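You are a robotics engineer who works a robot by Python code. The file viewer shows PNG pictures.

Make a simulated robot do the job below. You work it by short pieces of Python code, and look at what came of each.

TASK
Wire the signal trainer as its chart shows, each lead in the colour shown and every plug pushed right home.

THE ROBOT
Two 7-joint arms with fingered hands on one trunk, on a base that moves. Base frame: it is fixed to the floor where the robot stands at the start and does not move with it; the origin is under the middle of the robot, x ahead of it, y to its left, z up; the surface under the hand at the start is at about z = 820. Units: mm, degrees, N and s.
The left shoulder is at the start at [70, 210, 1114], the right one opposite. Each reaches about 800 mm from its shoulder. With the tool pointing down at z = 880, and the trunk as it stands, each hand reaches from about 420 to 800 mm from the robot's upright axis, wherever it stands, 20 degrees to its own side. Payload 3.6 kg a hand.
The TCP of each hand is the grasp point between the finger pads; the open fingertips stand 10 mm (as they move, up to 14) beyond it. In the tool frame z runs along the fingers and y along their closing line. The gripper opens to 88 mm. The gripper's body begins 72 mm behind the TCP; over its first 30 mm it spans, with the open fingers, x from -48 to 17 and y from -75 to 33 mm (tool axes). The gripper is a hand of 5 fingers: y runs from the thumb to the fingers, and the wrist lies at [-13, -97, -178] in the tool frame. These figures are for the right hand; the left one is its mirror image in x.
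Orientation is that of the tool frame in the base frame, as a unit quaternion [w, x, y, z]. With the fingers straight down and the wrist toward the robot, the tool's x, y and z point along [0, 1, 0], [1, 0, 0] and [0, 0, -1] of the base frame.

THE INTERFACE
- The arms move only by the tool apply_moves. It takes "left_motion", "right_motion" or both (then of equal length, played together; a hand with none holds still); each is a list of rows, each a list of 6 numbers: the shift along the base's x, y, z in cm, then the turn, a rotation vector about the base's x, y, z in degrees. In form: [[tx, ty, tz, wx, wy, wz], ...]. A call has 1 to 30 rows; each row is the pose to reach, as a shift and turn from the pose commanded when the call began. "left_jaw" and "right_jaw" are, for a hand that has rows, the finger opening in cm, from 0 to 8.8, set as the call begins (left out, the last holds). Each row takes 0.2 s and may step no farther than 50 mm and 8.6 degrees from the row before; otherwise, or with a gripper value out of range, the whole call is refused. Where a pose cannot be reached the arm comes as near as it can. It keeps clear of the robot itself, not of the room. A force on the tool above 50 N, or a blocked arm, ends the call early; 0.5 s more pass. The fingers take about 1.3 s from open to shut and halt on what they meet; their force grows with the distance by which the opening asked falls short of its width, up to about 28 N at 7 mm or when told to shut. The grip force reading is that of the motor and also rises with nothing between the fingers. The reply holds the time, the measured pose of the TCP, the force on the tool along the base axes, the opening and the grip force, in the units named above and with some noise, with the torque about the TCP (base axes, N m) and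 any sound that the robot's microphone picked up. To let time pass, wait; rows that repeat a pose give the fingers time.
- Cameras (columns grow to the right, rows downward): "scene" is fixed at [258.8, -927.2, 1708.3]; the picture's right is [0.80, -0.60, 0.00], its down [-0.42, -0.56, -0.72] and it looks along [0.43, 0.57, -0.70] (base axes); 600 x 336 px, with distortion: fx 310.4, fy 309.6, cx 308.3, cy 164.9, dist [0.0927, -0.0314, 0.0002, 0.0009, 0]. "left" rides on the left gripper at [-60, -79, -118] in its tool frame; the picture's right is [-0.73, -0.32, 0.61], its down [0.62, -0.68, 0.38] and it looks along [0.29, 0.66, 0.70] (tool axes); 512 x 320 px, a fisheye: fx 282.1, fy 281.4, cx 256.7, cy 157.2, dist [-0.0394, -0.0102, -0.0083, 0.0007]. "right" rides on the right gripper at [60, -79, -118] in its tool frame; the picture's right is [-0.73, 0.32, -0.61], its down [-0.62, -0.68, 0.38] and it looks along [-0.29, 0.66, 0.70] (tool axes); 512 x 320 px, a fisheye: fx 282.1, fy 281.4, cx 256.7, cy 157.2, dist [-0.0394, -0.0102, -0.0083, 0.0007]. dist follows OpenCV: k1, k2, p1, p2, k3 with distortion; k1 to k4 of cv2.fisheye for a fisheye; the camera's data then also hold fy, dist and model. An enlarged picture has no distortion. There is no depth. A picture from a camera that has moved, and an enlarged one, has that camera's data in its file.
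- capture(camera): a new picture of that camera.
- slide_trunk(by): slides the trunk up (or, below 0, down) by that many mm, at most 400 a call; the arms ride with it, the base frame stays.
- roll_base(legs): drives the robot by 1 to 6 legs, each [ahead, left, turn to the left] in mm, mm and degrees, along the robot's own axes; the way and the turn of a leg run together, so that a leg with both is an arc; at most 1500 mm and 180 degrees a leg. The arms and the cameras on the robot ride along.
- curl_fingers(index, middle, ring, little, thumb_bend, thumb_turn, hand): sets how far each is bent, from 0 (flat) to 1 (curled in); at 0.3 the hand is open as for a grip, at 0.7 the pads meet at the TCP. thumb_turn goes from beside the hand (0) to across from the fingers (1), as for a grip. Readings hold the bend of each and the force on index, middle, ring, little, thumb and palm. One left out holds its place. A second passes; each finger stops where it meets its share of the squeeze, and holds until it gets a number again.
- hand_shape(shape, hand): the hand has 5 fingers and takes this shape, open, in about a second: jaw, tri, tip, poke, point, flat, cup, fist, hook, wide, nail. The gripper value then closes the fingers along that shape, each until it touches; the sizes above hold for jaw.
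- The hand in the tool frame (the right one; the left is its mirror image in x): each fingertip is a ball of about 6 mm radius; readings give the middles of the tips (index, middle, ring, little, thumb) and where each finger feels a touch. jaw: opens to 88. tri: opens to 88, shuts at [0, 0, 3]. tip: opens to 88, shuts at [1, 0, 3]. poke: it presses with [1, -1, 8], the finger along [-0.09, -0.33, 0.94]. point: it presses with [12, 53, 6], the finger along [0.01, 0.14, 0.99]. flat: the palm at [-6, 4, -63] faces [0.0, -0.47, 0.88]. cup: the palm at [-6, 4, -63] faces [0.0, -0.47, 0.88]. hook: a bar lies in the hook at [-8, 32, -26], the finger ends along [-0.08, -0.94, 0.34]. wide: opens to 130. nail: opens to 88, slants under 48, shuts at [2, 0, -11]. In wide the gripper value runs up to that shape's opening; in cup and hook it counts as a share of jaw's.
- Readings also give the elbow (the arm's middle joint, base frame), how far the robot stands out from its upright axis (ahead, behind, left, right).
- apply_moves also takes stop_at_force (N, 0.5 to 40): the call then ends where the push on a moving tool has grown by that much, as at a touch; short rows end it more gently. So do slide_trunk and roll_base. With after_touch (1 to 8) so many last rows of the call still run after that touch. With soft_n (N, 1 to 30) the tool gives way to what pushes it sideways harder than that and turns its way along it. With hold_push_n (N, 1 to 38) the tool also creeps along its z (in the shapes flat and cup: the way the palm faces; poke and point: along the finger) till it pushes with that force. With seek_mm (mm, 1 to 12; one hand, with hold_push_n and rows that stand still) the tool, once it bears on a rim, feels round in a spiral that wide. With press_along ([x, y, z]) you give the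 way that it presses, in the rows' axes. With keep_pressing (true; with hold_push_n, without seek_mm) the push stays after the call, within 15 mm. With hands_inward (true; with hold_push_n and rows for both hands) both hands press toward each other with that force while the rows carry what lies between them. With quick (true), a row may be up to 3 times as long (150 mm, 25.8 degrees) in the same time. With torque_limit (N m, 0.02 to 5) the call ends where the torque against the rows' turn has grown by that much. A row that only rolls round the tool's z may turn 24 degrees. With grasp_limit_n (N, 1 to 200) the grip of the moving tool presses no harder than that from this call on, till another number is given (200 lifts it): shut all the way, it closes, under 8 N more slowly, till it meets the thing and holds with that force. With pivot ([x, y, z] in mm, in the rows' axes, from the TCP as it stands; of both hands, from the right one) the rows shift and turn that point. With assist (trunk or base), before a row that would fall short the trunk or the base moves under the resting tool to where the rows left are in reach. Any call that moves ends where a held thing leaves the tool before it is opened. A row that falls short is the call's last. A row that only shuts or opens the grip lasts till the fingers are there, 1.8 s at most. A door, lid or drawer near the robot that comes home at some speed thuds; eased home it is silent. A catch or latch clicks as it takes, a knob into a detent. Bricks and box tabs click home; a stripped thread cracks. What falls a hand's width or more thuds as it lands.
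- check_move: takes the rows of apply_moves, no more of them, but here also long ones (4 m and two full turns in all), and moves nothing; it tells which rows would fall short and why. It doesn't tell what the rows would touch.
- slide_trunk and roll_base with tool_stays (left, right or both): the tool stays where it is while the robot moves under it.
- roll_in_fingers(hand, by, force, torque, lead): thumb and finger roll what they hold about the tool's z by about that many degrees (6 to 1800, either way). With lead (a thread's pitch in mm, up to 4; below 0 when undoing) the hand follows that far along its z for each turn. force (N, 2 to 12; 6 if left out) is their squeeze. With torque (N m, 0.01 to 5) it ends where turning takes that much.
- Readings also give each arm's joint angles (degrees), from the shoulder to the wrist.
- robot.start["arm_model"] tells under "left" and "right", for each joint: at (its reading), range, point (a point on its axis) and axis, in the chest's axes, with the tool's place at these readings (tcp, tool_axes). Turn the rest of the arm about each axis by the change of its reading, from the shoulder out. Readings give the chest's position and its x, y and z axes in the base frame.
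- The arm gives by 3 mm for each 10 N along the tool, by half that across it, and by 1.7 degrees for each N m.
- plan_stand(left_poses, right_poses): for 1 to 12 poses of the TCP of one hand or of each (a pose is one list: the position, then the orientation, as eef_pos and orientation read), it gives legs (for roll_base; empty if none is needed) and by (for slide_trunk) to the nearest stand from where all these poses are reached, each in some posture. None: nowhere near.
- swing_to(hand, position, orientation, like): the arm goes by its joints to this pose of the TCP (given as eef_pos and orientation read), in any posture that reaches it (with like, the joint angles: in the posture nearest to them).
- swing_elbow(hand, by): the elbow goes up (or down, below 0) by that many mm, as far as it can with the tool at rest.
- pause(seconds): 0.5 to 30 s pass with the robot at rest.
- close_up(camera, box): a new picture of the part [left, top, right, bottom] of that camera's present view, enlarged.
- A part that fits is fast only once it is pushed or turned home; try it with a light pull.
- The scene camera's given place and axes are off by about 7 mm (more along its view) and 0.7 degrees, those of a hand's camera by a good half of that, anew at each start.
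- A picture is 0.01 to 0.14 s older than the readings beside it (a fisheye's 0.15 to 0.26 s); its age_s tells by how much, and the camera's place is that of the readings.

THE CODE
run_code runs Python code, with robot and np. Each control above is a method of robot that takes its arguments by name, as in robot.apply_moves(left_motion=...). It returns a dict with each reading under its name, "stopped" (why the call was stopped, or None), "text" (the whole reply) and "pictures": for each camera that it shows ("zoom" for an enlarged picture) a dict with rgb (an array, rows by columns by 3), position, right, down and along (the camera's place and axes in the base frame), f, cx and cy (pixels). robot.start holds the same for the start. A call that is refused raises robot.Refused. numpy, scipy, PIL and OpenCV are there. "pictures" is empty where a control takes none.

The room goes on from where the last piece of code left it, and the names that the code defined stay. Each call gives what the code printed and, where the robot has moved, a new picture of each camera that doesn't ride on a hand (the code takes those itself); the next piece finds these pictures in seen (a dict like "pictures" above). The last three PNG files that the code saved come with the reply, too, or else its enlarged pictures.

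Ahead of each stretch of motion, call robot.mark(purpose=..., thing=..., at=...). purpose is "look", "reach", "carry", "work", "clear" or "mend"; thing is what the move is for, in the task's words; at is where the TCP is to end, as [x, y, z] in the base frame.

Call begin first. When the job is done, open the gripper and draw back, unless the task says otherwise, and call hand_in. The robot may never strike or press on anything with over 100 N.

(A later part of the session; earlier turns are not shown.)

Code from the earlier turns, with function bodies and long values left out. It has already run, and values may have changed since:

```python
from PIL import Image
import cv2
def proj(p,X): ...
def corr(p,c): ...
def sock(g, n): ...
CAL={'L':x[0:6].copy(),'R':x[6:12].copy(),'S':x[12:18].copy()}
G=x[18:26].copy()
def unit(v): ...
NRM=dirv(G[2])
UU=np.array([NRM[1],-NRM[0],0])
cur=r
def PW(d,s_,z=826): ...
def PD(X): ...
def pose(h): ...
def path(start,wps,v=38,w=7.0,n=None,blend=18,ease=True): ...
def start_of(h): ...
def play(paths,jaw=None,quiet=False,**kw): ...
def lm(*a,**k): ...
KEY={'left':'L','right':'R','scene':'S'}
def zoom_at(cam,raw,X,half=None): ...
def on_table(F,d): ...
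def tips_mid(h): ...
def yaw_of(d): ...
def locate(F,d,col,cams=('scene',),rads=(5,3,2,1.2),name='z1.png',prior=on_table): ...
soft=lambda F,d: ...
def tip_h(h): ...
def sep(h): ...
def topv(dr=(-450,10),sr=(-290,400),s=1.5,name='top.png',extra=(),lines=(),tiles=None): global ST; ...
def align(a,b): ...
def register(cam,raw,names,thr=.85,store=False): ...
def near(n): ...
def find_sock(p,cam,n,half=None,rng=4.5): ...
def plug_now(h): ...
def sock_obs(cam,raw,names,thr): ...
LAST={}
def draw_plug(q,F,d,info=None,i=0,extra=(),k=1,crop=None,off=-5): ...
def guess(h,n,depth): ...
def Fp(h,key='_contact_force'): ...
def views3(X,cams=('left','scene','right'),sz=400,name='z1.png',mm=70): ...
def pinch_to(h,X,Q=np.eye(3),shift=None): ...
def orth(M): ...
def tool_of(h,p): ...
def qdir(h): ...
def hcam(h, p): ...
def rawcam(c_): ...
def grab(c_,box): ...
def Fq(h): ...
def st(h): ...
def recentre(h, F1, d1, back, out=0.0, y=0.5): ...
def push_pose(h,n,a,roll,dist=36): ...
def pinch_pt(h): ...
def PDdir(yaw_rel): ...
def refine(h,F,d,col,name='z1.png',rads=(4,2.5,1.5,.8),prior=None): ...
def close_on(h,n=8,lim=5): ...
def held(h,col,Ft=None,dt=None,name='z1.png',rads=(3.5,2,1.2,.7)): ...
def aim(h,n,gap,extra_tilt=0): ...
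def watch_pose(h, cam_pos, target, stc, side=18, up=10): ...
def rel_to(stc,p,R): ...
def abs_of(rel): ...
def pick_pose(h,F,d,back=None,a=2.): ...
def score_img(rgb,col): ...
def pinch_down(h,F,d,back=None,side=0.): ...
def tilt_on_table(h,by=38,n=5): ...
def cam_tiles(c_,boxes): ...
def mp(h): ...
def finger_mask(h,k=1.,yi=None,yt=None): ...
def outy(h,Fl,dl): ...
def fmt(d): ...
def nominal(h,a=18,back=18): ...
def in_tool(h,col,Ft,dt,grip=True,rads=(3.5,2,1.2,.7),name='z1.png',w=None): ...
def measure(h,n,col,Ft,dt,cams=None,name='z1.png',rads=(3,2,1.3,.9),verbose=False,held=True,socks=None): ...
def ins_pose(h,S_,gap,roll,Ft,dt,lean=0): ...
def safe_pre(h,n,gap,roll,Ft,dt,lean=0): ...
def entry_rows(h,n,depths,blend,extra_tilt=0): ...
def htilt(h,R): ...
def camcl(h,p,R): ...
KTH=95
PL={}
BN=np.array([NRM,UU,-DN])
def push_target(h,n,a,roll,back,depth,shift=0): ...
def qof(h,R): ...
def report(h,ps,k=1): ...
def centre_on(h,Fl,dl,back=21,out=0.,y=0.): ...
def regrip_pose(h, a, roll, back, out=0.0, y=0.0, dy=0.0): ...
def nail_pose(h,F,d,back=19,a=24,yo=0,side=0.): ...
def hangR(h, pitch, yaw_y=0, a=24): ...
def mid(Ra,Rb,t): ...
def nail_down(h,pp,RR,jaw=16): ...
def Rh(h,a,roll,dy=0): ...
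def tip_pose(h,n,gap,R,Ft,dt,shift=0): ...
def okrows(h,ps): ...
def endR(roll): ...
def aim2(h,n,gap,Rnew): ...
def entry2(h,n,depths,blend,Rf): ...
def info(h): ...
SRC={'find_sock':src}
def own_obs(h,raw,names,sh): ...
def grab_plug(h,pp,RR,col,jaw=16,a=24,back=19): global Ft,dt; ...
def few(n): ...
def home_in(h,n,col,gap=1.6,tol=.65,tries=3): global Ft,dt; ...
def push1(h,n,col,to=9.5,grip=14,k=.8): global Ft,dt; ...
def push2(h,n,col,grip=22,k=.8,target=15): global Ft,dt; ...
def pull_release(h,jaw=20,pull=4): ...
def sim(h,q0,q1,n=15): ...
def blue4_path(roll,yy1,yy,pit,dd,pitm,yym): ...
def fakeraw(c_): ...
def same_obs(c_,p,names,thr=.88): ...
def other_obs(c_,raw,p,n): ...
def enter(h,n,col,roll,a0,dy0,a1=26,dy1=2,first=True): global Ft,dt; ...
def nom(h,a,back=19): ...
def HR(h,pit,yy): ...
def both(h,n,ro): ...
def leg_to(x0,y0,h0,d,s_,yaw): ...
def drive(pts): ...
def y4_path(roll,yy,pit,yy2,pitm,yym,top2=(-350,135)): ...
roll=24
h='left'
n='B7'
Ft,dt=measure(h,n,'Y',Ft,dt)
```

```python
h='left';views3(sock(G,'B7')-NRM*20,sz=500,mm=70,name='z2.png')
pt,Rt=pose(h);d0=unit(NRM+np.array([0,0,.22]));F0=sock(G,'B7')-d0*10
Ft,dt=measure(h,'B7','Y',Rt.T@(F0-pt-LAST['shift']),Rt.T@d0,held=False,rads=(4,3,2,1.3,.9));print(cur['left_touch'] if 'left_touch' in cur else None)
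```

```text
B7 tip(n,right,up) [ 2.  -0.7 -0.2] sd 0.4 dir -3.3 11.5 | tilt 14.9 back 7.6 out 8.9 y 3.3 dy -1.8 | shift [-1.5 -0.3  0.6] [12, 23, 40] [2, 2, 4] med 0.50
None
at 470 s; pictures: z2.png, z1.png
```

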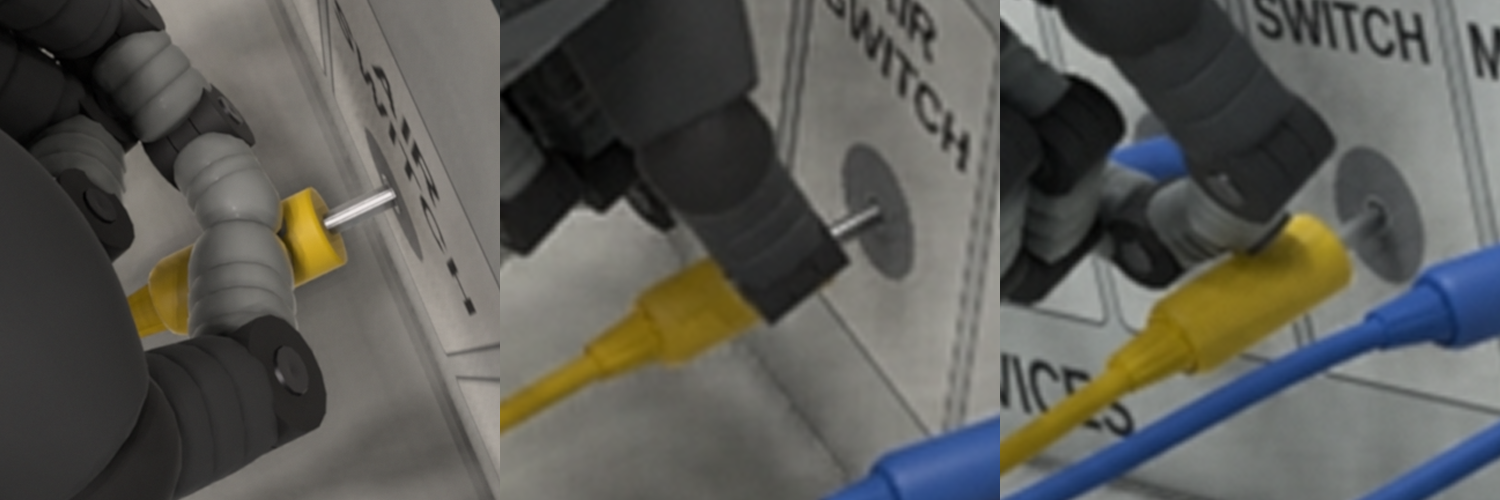

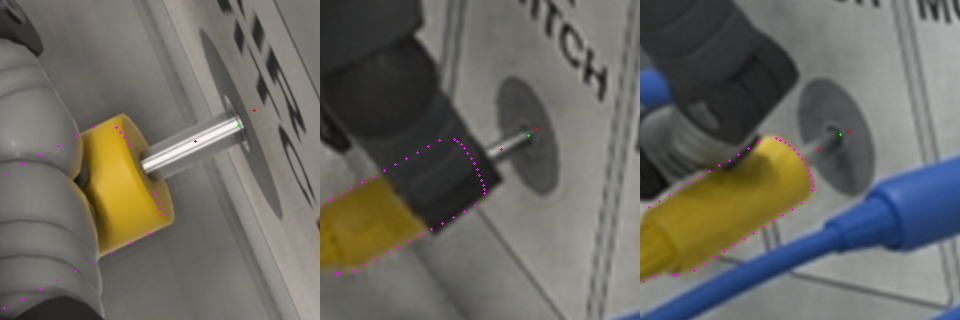

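```python
h='left';robot.mark(purpose='mend',thing='yellow plug in AIR SWITCH',at=[float(x) for x in (sock(G,'B7')-NRM*30)])
p0,R0=start_of(h);q_=qdir(h)
r=play({h:[(p0-q_*.5,R0),(p0-q_*1,R0),(p0-q_*1,R0),(p0-NRM*5+q_*0,R0),(p0-NRM*10+q_*1.5,R0)]},jaw={h:18},grasp_limit_n=5,quiet=True);st(h)
pt,Rt=pose(h);d0=unit(NRM+np.array([0,0,.26])-UU*.05);F0=sock(G,'B7')-d0*11.3
Ft,dt=measure(h,'B7','Y',Rt.T@(F0-pt-LAST['shift']),Rt.T@d0,held=False,rads=(4,3,2,1.3,.9))
views3(sock(G,'B7')-NRM*20,sz=500,mm=70,name='z2.png')
```

```text
t 471.8 F(n,q,y) [ 0.1 -1.  -0.6] ff [0.0, 0.1] grip 0.0 [[-2.1, 15.9, -9.7], [-2.4, -15.5, -12.3]] [] [] 
B7 tip(n,right,up) [ 3.3 -0.5 -2. ] sd 0.5 dir -1.5 6.6 | tilt 20.4 back 19.5 out 8.2 y 3.8 dy -1.5 | shift [-1.3 -0.5 -1.1] [32, 23, 25] [3, 3, 3] med 0.33
at 472 s; pictures: scene, z1.png, z2.png
```

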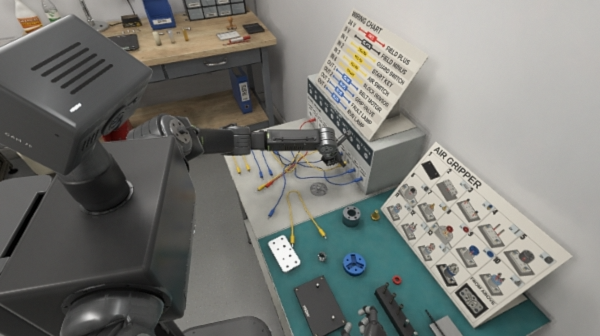

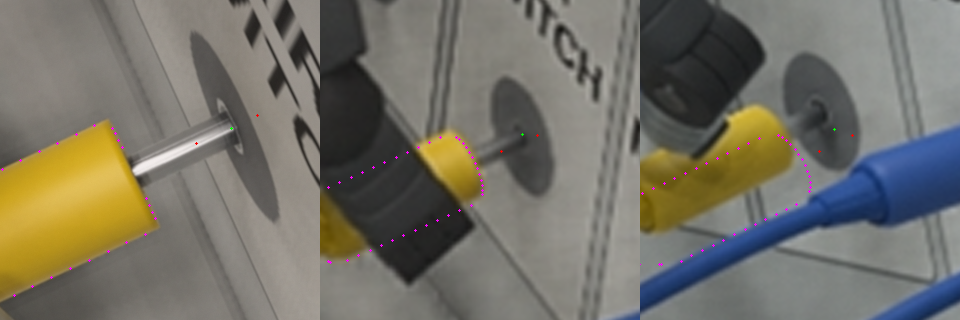

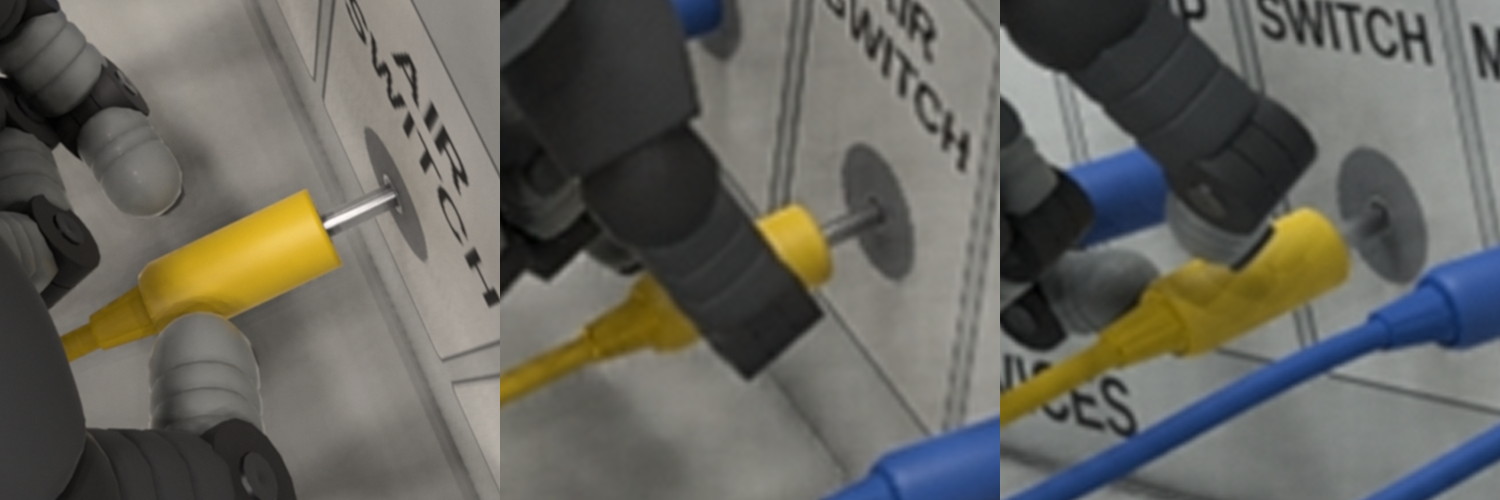

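```python
pt,Rt=pose(h);d0=unit(NRM+np.array([0,0,.15])-UU*.03);F0=sock(G,'B7')-d0*10.7
Ft,dt=measure(h,'B7','Y',Rt.T@(F0-pt-LAST['shift']),Rt.T@d0,held=False,rads=(2.5,2,1.3,.9),verbose=True)
```

```text
left B6 0.80(0.2,0.3) B7 0.85(-0.0,-0.0) B8 0.83(-0.2,-0.0)
scene B7 0.92(-0.0,0.3) T8 0.96(-0.0,-0.0) T9 0.97(0.0,0.0)
right B7 0.89(1.2,0.2) T6 0.98(1.4,0.1) T7 0.98(1.4,-0.0) T8 0.97(1.4,-0.1) T9 0.96(1.4,-0.1)
B7 tip(n,right,up) [ 2.7 -0.2 -0.2] sd 0.4 dir -1.5 7.6 | tilt 19.4 back 19.3 out 7.8 y 3.5 dy -1.8 | shift [-1.6 -0.3 -0.3] [27, 24, 39] [3, 3, 5] med 0.24
at 472 s; pictures: z1.png
```

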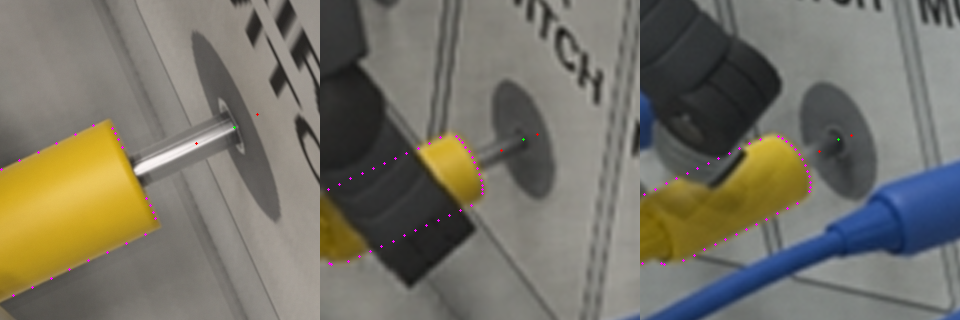

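```python
tg=centre_on(h,Ft,dt,20.5,-1.0,1.5)
r=play({h:path(start_of(h),[tg],v=4,n=3)},quiet=True);st(h)
pt,Rt=pose(h);Ft,dt=measure(h,'B7','Y',Rt.T@(LAST['F']-pt-LAST['shift']),Rt.T@LAST['d'],held=False,rads=(2.5,2,1.3,.9))
```

```text
t 472.8 F(n,q,y) [-0.6 -5.3 -0.6] ff [0.5, 0.1] grip 0.0 [[-1.4, 14.8, -9.7], [-2.4, -15.5, -12.3]] [[-7.7, 43.2, -30.4]] [] 
B7 tip(n,right,up) [ 2.7 -0.2 -0.1] sd 0.3 dir -1.2 7.8 | tilt 19.1 back 21.0 out 2.7 y 2.6 dy -2.2 | shift [-1.5 -0.   1. ] [29, 23, 33] [3, 3, 5] med 0.27
at 473 s; pictures: scene, z1.png
```

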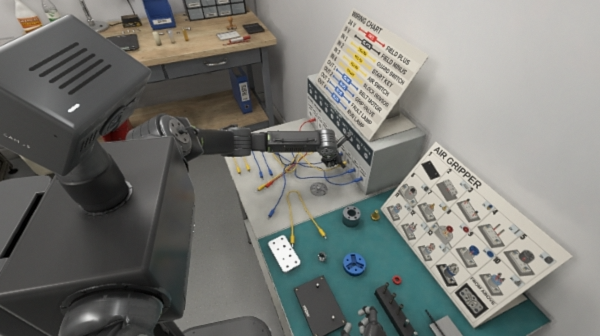

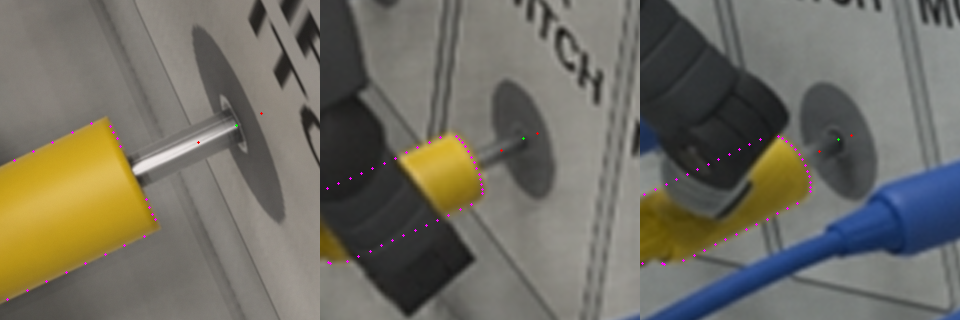

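```python
h='left'
for ro in (16,12,8):
    tg=regrip_pose(h,26,ro,20.5,out=-.8,y=1.5,dy=0);print(ro,lm(h,*tg),okrows(h,path(start_of(h),[tg],v=4,w=4)+[(tg[0]+NRM*19+[0,0,4],tg[1])]))
p0,R0=start_of(h);print(BN@(p0-pose(h)[0]))
```

```text
16 18 ok
12 17 ok
8 19 ok
[ 1.35  0.69 -3.78]
at 473 s; pictures: scene
```

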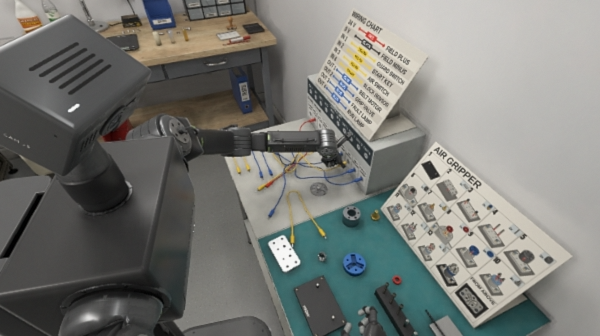

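```python
roll=12;tg=regrip_pose(h,26,roll,20.5,out=-.5,y=1.5,dy=0);tg=(tg[0]-(p0-pose(h)[0]),tg[1])
r=play({h:path((p0+[0,0,2],R0),[tg],v=4,w=4,n=4)},quiet=True);st(h)
pt,Rt=pose(h);Ft,dt=measure(h,'B7','Y',Rt.T@(LAST['F']-pt-LAST['shift']),Rt.T@LAST['d'],held=False,rads=(2.5,2,1.3,.9));info(h)
```

```text
t 473.9 F(n,q,y) [ 0.8 -0.   0.1] ff [0.1, 0.1] grip 0.0 [[-1.4, 14.8, -9.7], [-2.4, -15.5, -12.3]] [] [] 
B7 tip(n,right,up) [ 2.9 -0.4 -0.6] sd 0.6 dir -2.0 6.5 | tilt 19.5 back 20.9 out -2.6 y 1.6 dy 0.5 | shift [-1.7 -0.4 -0.3] [29, 17, 16] [3, 4, 3] med 0.21
hand tilt/dy [26.3 -0. ] cam 27 q [29.7, 42.4, -31.8, 70.0, 16.2, -75.0, 129.9]
at 474 s; pictures: scene, z1.png
```

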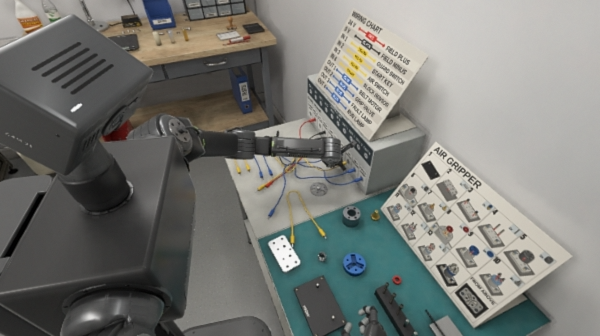

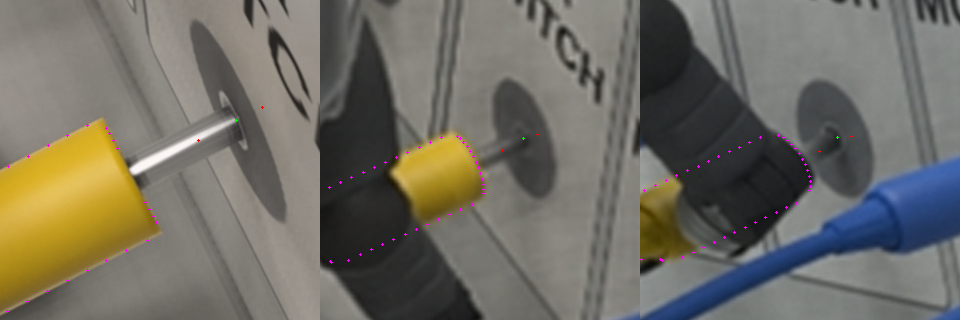

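```python
p0,R0=start_of(h);tg=(p0-qdir(h)*2.0,R0)
r=play({h:[tg]*5},jaw={h:0},grasp_limit_n=6,quiet=True);st(h)
pt,Rt=pose(h);Ft,dt=measure(h,'B7','Y',Rt.T@(LAST['F']-pt-LAST['shift']),Rt.T@LAST['d'],rads=(2.5,2,1.3,.9))
```

```text
t 475.5 F(n,q,y) [-0.1  0.2  0.4] ff [5.0, 4.5] grip 6.1 [[-3.3, 7.5, -9.8], [-1.9, -12.2, -12.3]] [[-3.2, 4.7, -9.2], [-2.8, -7.2, -12.0]] [] 
B7 tip(n,right,up) [ 2.6 -0.3 -0. ] sd 0.4 dir -0.1 5.1 | tilt 21.3 back 21.1 out -1.1 y 2.0 dy -1.1 | shift [-2.   0.5 -0.6] [30, 18, 14] [3, 4, 4] med 0.21
at 476 s; pictures: scene, z1.png
```

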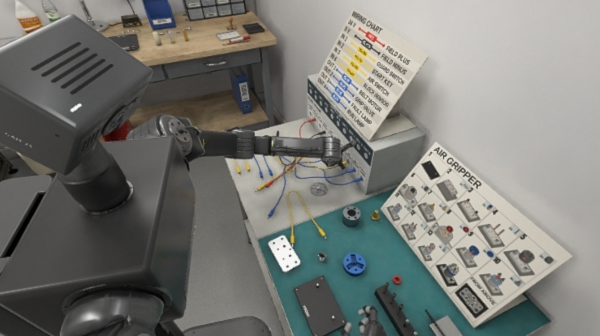

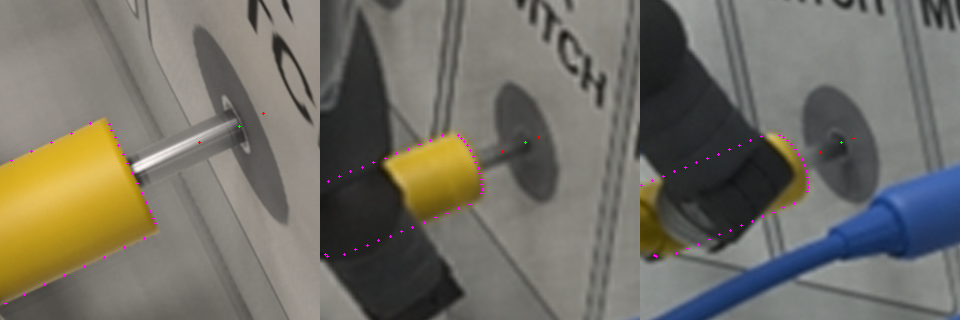

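```python
robot.mark(purpose='work',thing='yellow lead plug into AIR SWITCH',at=[float(x) for x in (sock(G,'B7')-NRM*20)])
push1(h,'B7','Y',10,14,.9)
if abs(LAST['o']['out'])<1.8 and LAST['o']['back']>15 and LAST['err'][0]>5: push2(h,'B7','Y')
```

```text
t 477.1 F(n,q,y) [-5.5  0.5  1.4] ff [13.3, 12.4] grip 13.7 [[-3.3, 7.5, -9.8], [-1.6, -9.6, -11.7]] [[-3.9, 4.6, -9.9], [-0.5, -7.1, -11.6]] [] 
B7 tip(n,right,up) [ 7.4 -0.1  0.4] sd 0.5 dir 1.4 2.5 | tilt 24.2 back 20.1 out -0.4 y 1.6 dy -2.0 | shift [-1.6 -0.5 -0.6] [30, 18, 14] [3, 4, 3] med 0.21
t 478.7 F(n,q,y) [-14.3   0.8   1.3] ff [20.8, 20.4] grip 22.5 [[-3.3, 7.5, -9.8], [0.3, -9.7, -12.0]] [[-2.7, 5.2, -9.6], [0.2, -5.9, -12.1]] ['heard: snap'] 
B7 tip(n,right,up) [13.7 -0.4 -0.1] sd 0.5 dir 1.0 -0.1 | tilt 26.7 back 18.1 out -0.2 y 2.2 dy -1.1 | shift [-1.4 -0.1 -0.2] [29, 12, 14] [2, 3, 2] med 0.15
hand tilt/dy [26.3 -0.2] cam 14 q [33.3, 40.4, -32.0, 64.9, 15.8, -74.0, 127.6]
at 479 s; pictures: scene, z1.png
```

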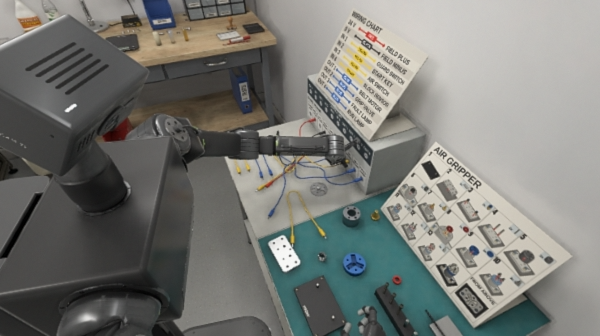

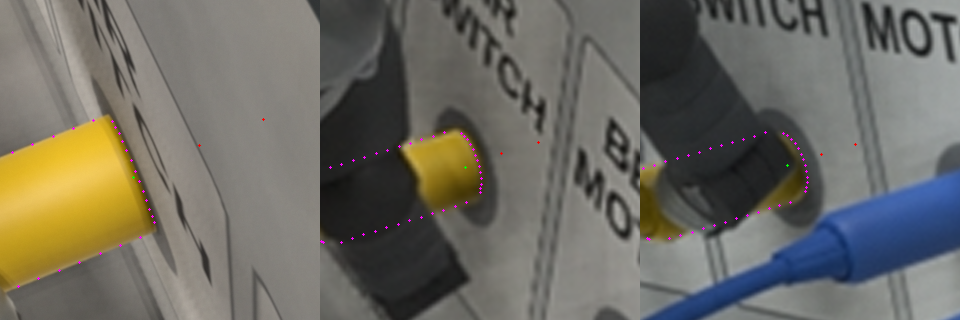

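```python
h='left';pull_release(h,15,4);st(h);topv()
PL['B1a']=locate(*PL['B1a'],'B',name=None)
```

```text
pull 2.7 N [20.3, 19.7]
t 481.4 F(n,q,y) [0.7 0.4 0.2] ff [0.0, 0.1] grip 0.1 [[-1.7, 13.8, -9.6], [-1.8, -13.9, -11.7]] [] [] 
F [ 590.68 -148.46  826.09] panel [-321.83   20.91  826.09] yaw -109.2 pitch 0.2 {'n': [42], 'inl': 42, 'med': 0.77}
at 481 s; pictures: scene, top.png
```

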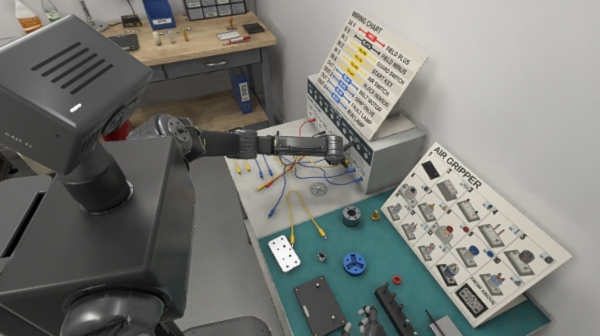

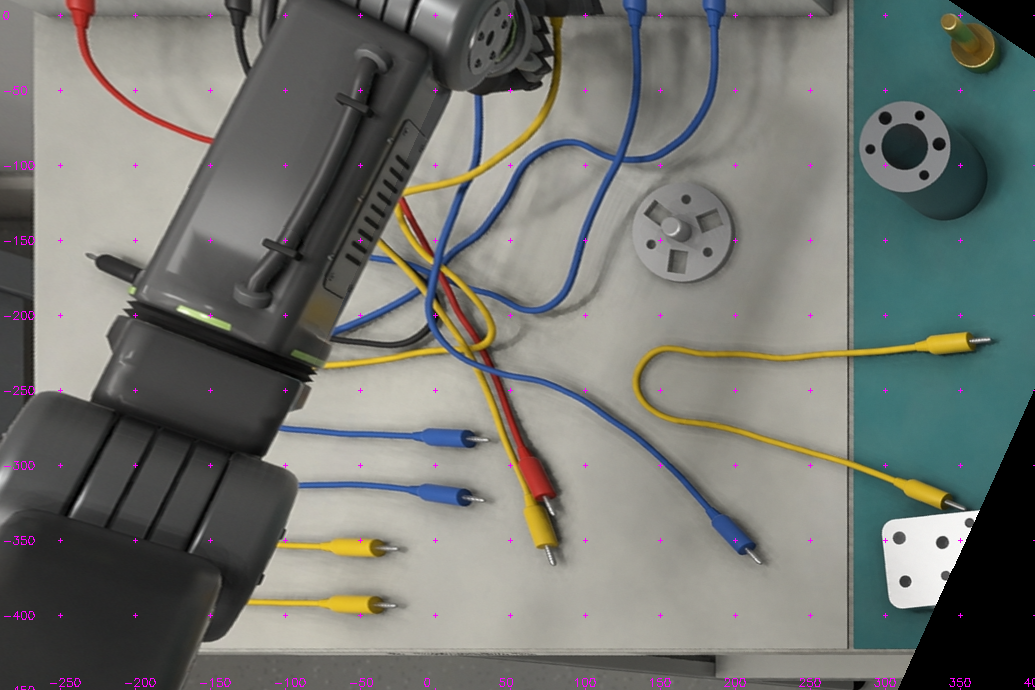

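```python
h='left';F,d=PL['B1a'];pp,RR=nail_pose(h,F,d,19.5,24,-3,0);roll=12
p0,R0=start_of(h);q0=qof(h,R0)
W=[(p0-q0*30-NRM*8,R0),(PW(-140,85,960),mid(R0,RR,.35)),(pp+[0,0,80]+NRM*25,RR),(pp+[0,0,26],RR)]
ps=path((p0,R0),W,w=8);print(len(ps),okrows(h,ps+[(pp,RR)]))
def b1_path(yy,pit,start,Ft,dt):
    pre=tip_pose(h,'B4',9,Rh(h,25,roll,1),Ft,dt,BN.T@[-2,0,0]);Rt1=HR(h,pit,yy)
    W1=[(PW(-312,-45,935),HR(h,pit*.3,yy*.4)),(PW(-270,-115,1105),Rt1),(PW(-160,-80,1030),mid(Rt1,pre[1],.55)),(pre[0]-NRM*30-UU*3+[0,0,32],pre[1]),pre]
    return path(start,W1,v=40,w=8,blend=30),pre
for yy,pit in ((-25,45),(-15,45),(-35,40),(-25,55)):
    a,pre=b1_path(yy,pit,(pp+[0,0,21],RR),*nom(h,24,19));rows=ps[1::3]+[(pp,RR)]+a+[(pre[0]+NRM*25,Rh(h,27,roll,2))];print(yy,pit,len(a),len(rows),okrows(h,rows[-30:]))
```

```text
17 ok
-25 45 20 28 ok
-15 45 21 29 ok
-35 40 20 28 ok
-25 55 21 29 ok
at 481 s; pictures: scene
```

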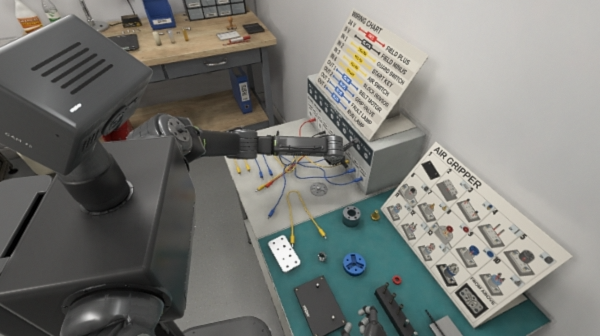

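```python
robot.mark(purpose='reach',thing='blue lead for GRIP VALVE',at=[float(x) for x in pp])
r=play({h:ps},jaw={h:16})
F2,d2,inf=refine(h,F,d,'B',name='z1.png');topv()
pp,RR=nail_pose(h,F2,d2,19.5,24,-3,0)
for yy,pit in ((-25,45),):
    a,pre=b1_path(yy,pit,(pp+[0,0,21],RR),*nom(h,24,19));rows=[(pp,RR)]+a+[(pre[0]+NRM*25,Rh(h,27,roll,2))];print(yy,pit,len(a),len(rows),okrows(h,rows[-30:]))
```

```text
t 486.4 stopped=None
 left pos [596.5, -135.5, 846.4] F [0.4, -0.3, 0.0] M [0.02, 0.05, 0.0] w 15.8 grip 0.1 q [84.7, 99.2, -147.1, 85.0, 18.5, 30.2, 80.2]
 >left joints allow a turn about the tool's z of: [50.0, -180.0]
moved by [ 2.3  -2.2   0.02] yaw -109.2 -> -109.0 pitch -0.4 {'n': [27], 'inl': 27, 'med': 0.14}
-25 45 20 22 ok
at 486 s; pictures: scene, z1.png, top.png
```

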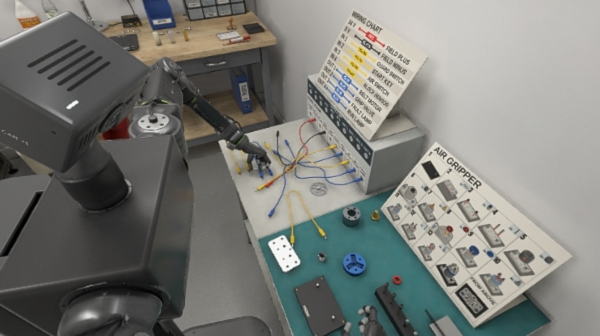

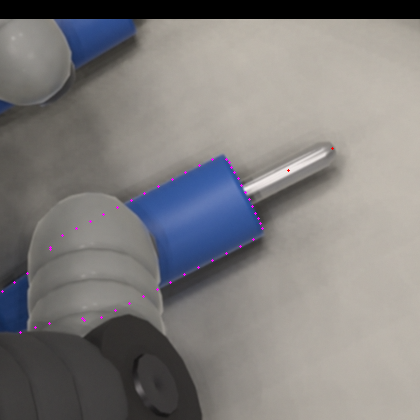

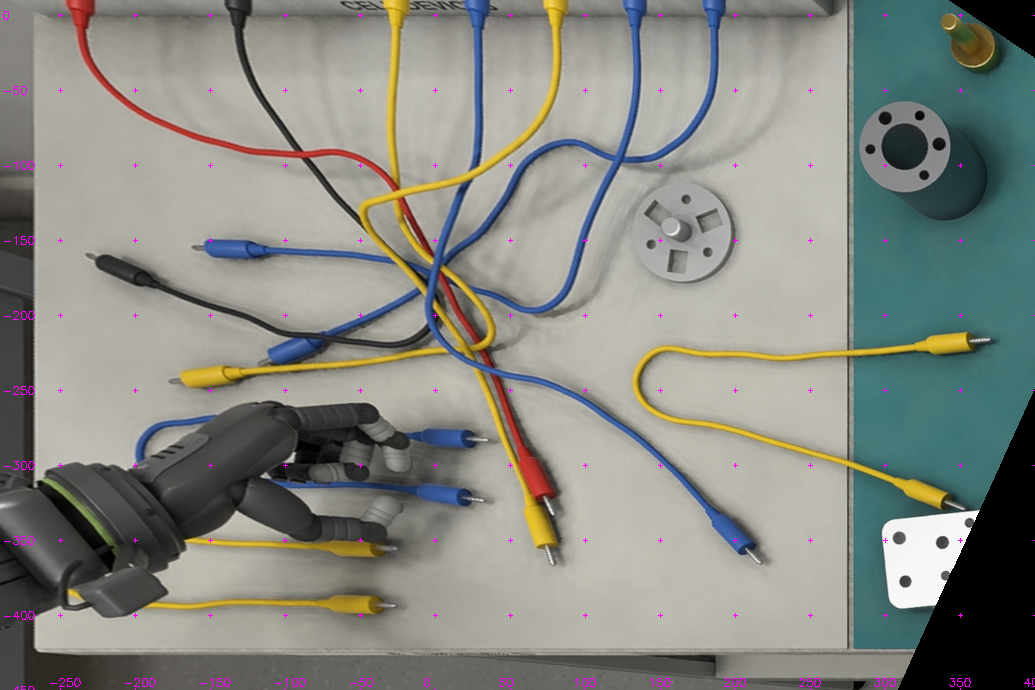

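```python
ok=grab_plug(h,pp,RR,'B')
a,pre=b1_path(-25,45,start_of(h),Ft,dt);t_=okrows(h,a+[(pre[0]+NRM*25,Rh(h,27,roll,2))]);print(t_,cur['left_joint angles'])
```

```text
tips [7.7, 31.2, 31.2, 33.4, 9.8] None True [-0.7, -0.5, 0.0]
t 491.6 F(n,q,y) [0.2 3.5 0.4] ff [5.9, 3.9] grip 4.7 [[-3.3, 9.7, -11.3], [-2.2, -11.3, -12.6]] [[-0.7, 7.7, -8.3], [-0.8, -8.0, -11.0]] [] 
tips [7.2, 8.0]
t 492.8 F(n,q,y) [ 0.2 -0.3  0.1] ff [2.5, 2.4] grip 3.2 [[-3.0, 8.7, -10.1], [-2.2, -11.2, -12.0]] [[-3.6, 4.8, -9.8], [-1.3, -6.7, -10.6]] [] 
hand cam: tilt 24.6 back 19.2 out 0.9 y 2.4 dy 1.1 {'n': [34], 'inl': 34, 'med': 0.18}
ok [74.3, 94.9, -141.9, 82.9, 29.9, 32.8, 72.5]
at 493 s; pictures: scene, z1.png
```

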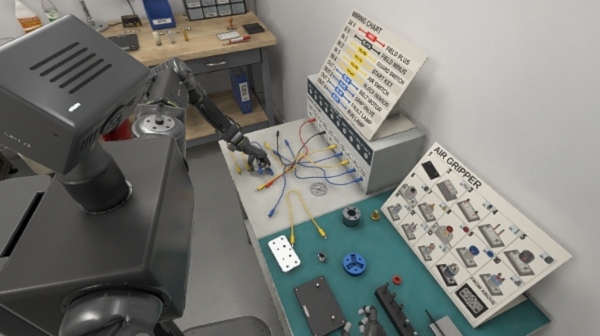

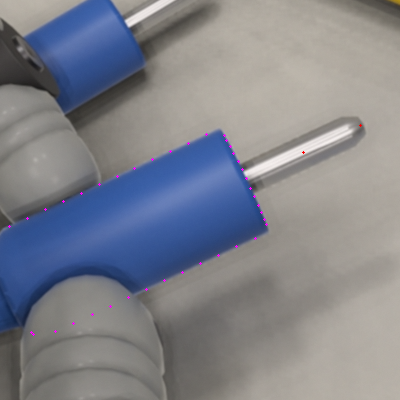

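```python
robot.mark(purpose='carry',thing='blue lead to GRIP VALVE',at=[float(v) for v in pre[0]])
r=play({h:a})
LAST['shift']=BN.T@[-2,0,0];LAST['h']=h
Ft,dt=in_tool(h,'B',Ft,dt,name=None,rads=(5,3.5,2,1.2,.7))
Ft,dt=measure(h,'B4','B',Ft,dt,verbose=True);info(h)
```

```text
t 498.2 stopped=None
 left pos [877.2, -161.7, 863.8] F [-0.7, 1.2, 0.4] M [-0.03, 0.03, 0.0] w 6.5 grip 4.9 q [34.8, 59.1, -47.0, 57.6, 38.0, -55.7, 121.4]
 >left_touch: [[-3.5, 5.8, -10.4], -, -, -, [-1.8, -6.3, -9.8]]
 >left joints allow a turn about the tool's z of: [110.0, -40.0]
hand cam: tilt 24.0 back 20.7 out 0.9 y 1.3 dy 2.3 {'n': [34], 'inl': 21, 'med': 1.35}
left B4 0.95(-0.0,-0.0)
scene B4 0.95(0.1,0.1) T5 0.95(0.1,0.0) T6 0.96(0.1,0.0)
right T4 0.96(0.8,0.3) T5 0.95(0.9,0.3) T6 0.96(0.9,0.2)
B4 tip(n,right,up) [-9.4  3.3  3. ] sd 0.5 dir 1.6 8.7 | tilt 16.6 back 19.6 out 1.4 y 1.6 dy -2.4 | shift [-2.  -0.2  0.7] [24, 23, 31] [1, 3, 3] med 0.36
hand tilt/dy [24.8  0.9] cam 36 q [34.8, 59.1, -47.0, 57.6, 38.0, -55.7, 121.4]
at 498 s; pictures: scene, z1.png
```

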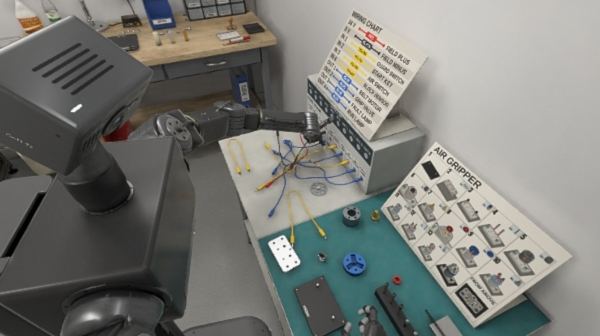

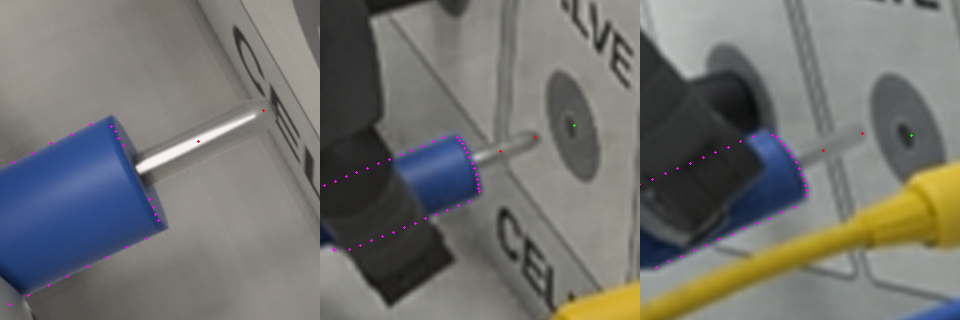

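```python
robot.mark(purpose='work',thing='blue lead plug into GRIP VALVE',at=[float(x) for x in (sock(G,'B4')-NRM*20)])
Ft,dt=measure(h,'B4','B',Ft,dt,name=None)
tg=aim2(h,'B4',2.5,Rh(h,22,roll,1));r=play({h:path(start_of(h),[tg],v=5,w=3,n=3)},quiet=True);st(h)
Ft,dt=measure(h,'B4','B',Ft,dt,verbose=True);info(h)
```

```text
B4 tip(n,right,up) [-9.4  3.3  2.9] sd 0.5 dir 1.5 8.6 | tilt 16.7 back 19.6 out 1.4 y 1.6 dy -2.3 | shift [-2.  -0.2  0.7] [24, 23, 31] [1, 3, 4] med 0.34
t 499.3 F(n,q,y) [ 0.5  1.4 -0.5] ff [3.6, 3.5] grip 5.0 [[-2.3, 8.0, -10.2], [-1.8, -11.2, -12.0]] [[-2.2, 5.3, -10.0], [-2.2, -5.9, -10.0]] [] 
left B4 0.87(-0.1,-0.2) B5 0.80(0.0,0.0)
scene B4 0.92(0.1,-0.2) T5 0.93(0.2,0.0) T6 0.94(0.2,-0.1)
right T4 0.97(0.5,0.1) T5 0.96(0.6,0.1) T6 0.98(0.6,0.0)
B4 tip(n,right,up) [-0.6 -1.5  0.9] sd 0.5 dir 2.1 6.3 | tilt 16.6 back 19.7 out 1.1 y 2.0 dy -2.6 | shift [-3.1  2.2  0.4] [24, 23, 30] [2, 3, 3] med 0.33
hand tilt/dy [22.3  0.8] cam 22 q [38.9, 56.0, -47.2, 50.5, 39.7, -56.4, 114.4]
at 499 s; pictures: scene, z1.png
```

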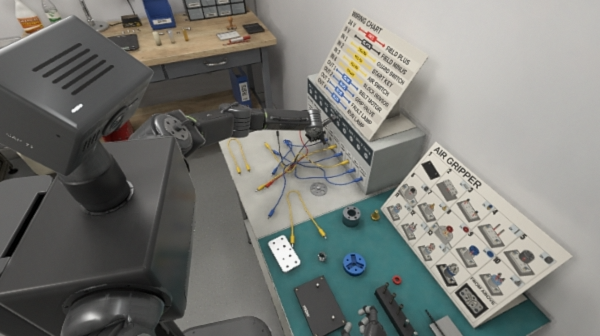

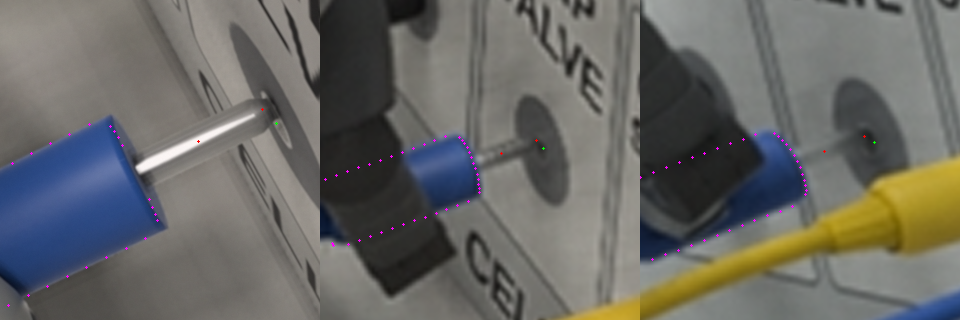

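```python
def score_img(rgb,col,norm=False):
    a=cv2.GaussianBlur(rgb.astype(np.float32),(0,0),.7);R_,G_,B_=a[...,0],a[...,1],a[...,2]
    if col=='K': return -np.clip((R_+G_+B_)/3,45,KTH)*1.5
    s={'B':B_-R_,'Y':(R_+G_)/2-B_,'R':R_-(G_+B_)/2}[col]
    return np.minimum(300*s/(R_+G_+B_+20),62) if norm else s
src=SRC['measure'].replace("Ss=[score_img(p['rgb'],col) for p in Z]","Ss=[score_img(p['rgb'],col,c_==h) for p,c_ in zip(Z,CN)]");SRC['measure']=src;exec(src)
Ft,dt=measure(h,'B4','B',Ft,dt,verbose=True)
```

```text
left B4 0.87(-0.0,-0.1) B5 0.79(0.0,0.0)
scene B4 0.92(0.1,-0.2) T5 0.93(0.2,0.0) T6 0.94(0.2,-0.1)
right T4 0.97(0.5,0.2) T5 0.96(0.7,0.2) T6 0.97(0.6,0.1)
B4 tip(n,right,up) [-0.5 -1.7  0.5] sd 0.5 dir 2.2 6.1 | tilt 16.8 back 19.8 out 1.5 y 2.4 dy -2.7 | shift [-3.1  2.2  0.6] [24, 22, 31] [2, 3, 3] med 0.36
at 499 s; pictures: z1.png
```

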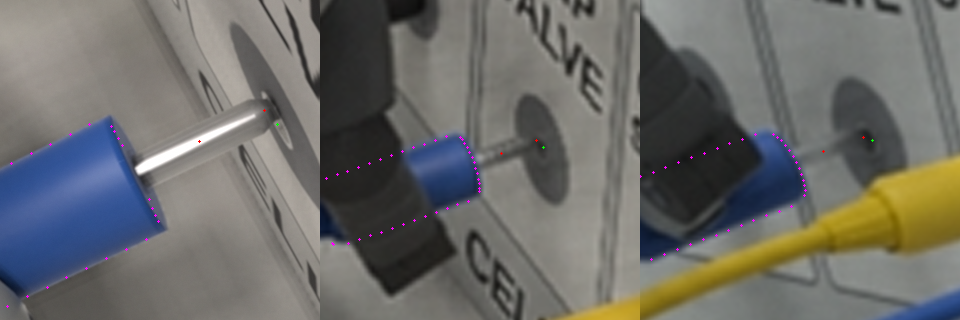

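```python
enter('left','B4','B',roll,22,1,26,1,first=False)
```

```text
B4 tip(n,right,up) [ 0.8 -0.4 -2. ] sd 0.5 dir 2.5 4.4 | tilt 18.5 back 20.0 out 1.9 y 2.6 dy -2.6 | shift [-0.9  1.3  0.3] [29, 21, 33] [2, 3, 3] med 0.48
B4 tip(n,right,up) [-2.7  0.5  2.2] sd 0.5 dir 2.4 6.1 | tilt 16.9 back 19.5 out 1.7 y 2.5 dy -2.8 | shift [-0.8  0.3 -1.8] [24, 22, 32] [2, 3, 3] med 0.30
hand tilt/dy [22.3  0.8] cam 24 q [37.9, 57.1, -47.0, 53.2, 39.5, -57.5, 116.0]
not lined up
at 501 s; pictures: scene, z1.png
```

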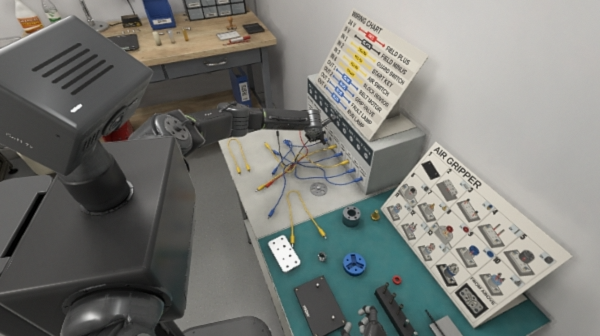

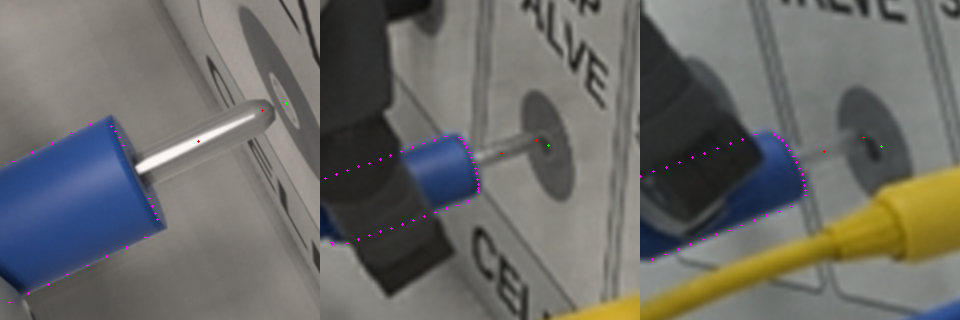

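```python
def tipviews(X,cams,mm=22,sz=440,name='z1.png'):
    global TV
    TV=[];ims=[]
    for c_ in cams:
        p=zoom_at(c_,fakeraw(c_),X);q=corr(p,CAL[KEY[c_]]);k=sz/(mm*q['f']/((X-q['position'])@q['along']));c0=proj(q,X)[0]
        A=np.array([[k,0,sz/2-k*c0[0]],[0,k,sz/2-k*c0[1]]]);im=cv2.warpAffine(p['rgb'],A,(sz,sz),flags=cv2.INTER_CUBIC).astype(np.float32)
        lo,hi=np.percentile(im,(1,99));ims.append(np.clip((im-lo)*255/(hi-lo),0,255).astype(np.uint8));J=np.array([(proj(q,X+b)[0]-c0)*k for b in BN]).T;TV.append(J)
    Image.fromarray(np.hstack(ims)).save(name)
tipviews(sock(G,'B4')-NRM*3,('left','scene','right'));print([J.round(1) for J in TV])
```

```text
[array([[18. ,  9.4, -1.1],
       [-8.7, 16.7, -7.1]]), array([[ 17.8,   9.2,   1.1],
       [ -5.3,  11.7, -15.4]]), array([[ 18.7,  10.9,  -4.9],
       [ -4.8,   2.1, -19.5]])]
at 501 s; pictures: z1.png
```

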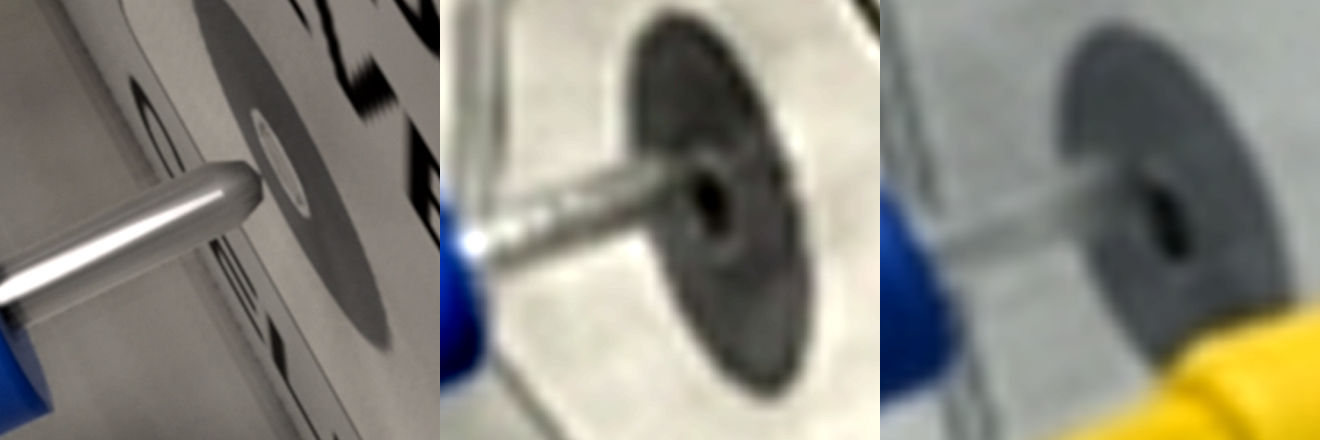

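```python
def solve_tip(offs):
    A=np.vstack(TV);b=np.array(offs,float).ravel();x=np.linalg.lstsq(A,b,rcond=None)[0];print('tip-hole (n,right,up)',x.round(1),'res',(A@x-b).round(0));return x
e=solve_tip([(-26,17),(-19,-31),(-30,-40)])
p0,R0=start_of(h);mv=BN.T@np.array([0,-1.0,-2.7])
r=play({h:[(p0+mv*.6,R0),(p0+mv,R0)]},quiet=True)
Ft,dt=measure(h,'B4','B',Ft,dt,name='z2.png');tipviews(sock(G,'B4')-NRM*3,('left','scene','right'))
```

```text
tip-hole (n,right,up) [-1.7  1.   2.8] res [ 2. -5.  1.  9. -4. -4.]
B4 tip(n,right,up) [-3.1  0.3  1.5] sd 0.5 dir 2.2 6.6 | tilt 16.3 back 19.4 out 2.3 y 2.5 dy -2.8 | shift [-2.3  2.1  2.6] [25, 23, 34] [1, 3, 3] med 0.30
at 501 s; pictures: scene, z2.png, z1.png
```

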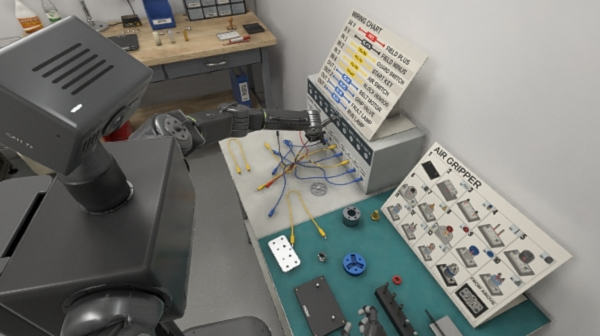

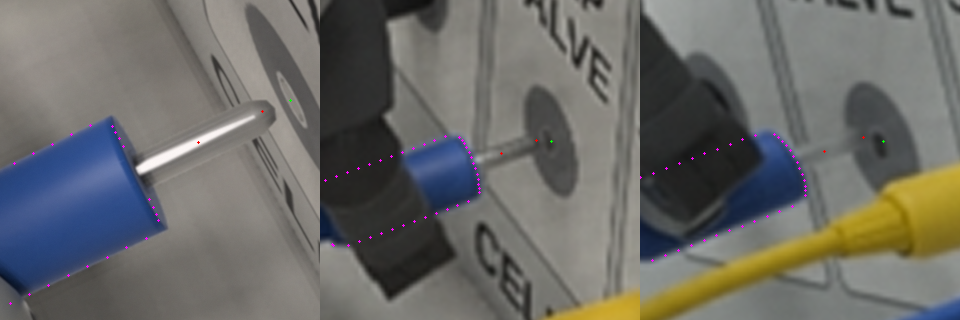

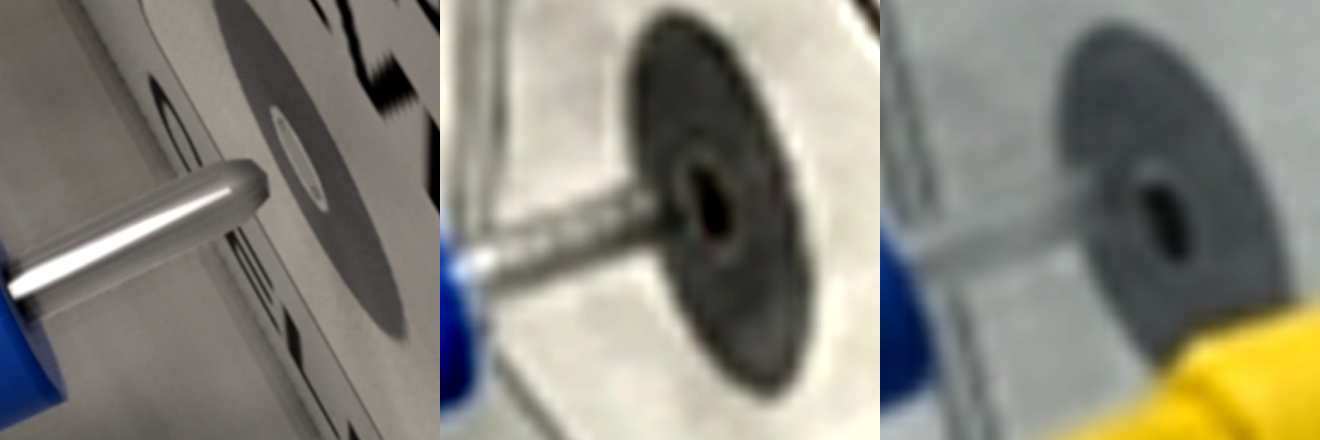

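```python
n='B4';LAST['F']=LAST['F']+BN.T@[.4,.2,.1]
r=play({h:entry2(h,n,[-2,-1,.2,1.5,2.7,3.6,4.4],[0,0,0,0,.35,.7,.9],Rh(h,25,roll,1))},stop_at_force=2.5,quiet=True);st(h)
Ft,dt=guess(h,n,3.2);Ft,dt=measure(h,n,'B',Ft,dt)
```

```text
t 503.3 F(n,q,y) [-1.5  0.7  0.2] ff [4.0, 3.5] grip 5.1 [[-2.3, 8.0, -10.2], [-1.8, -11.2, -12.0]] [[-2.1, 5.5, -9.0], [-2.1, -5.7, -9.7]] [] 
B4 tip(n,right,up) [ 2.9 -1.  -1.7] sd 0.5 dir 1.9 2.9 | tilt 22.1 back 19.5 out 2.0 y 2.4 dy -1.3 | shift [-1.8  1.   0.7] [29, 22, 33] [2, 3, 3] med 0.32
at 503 s; pictures: scene, z1.png
```

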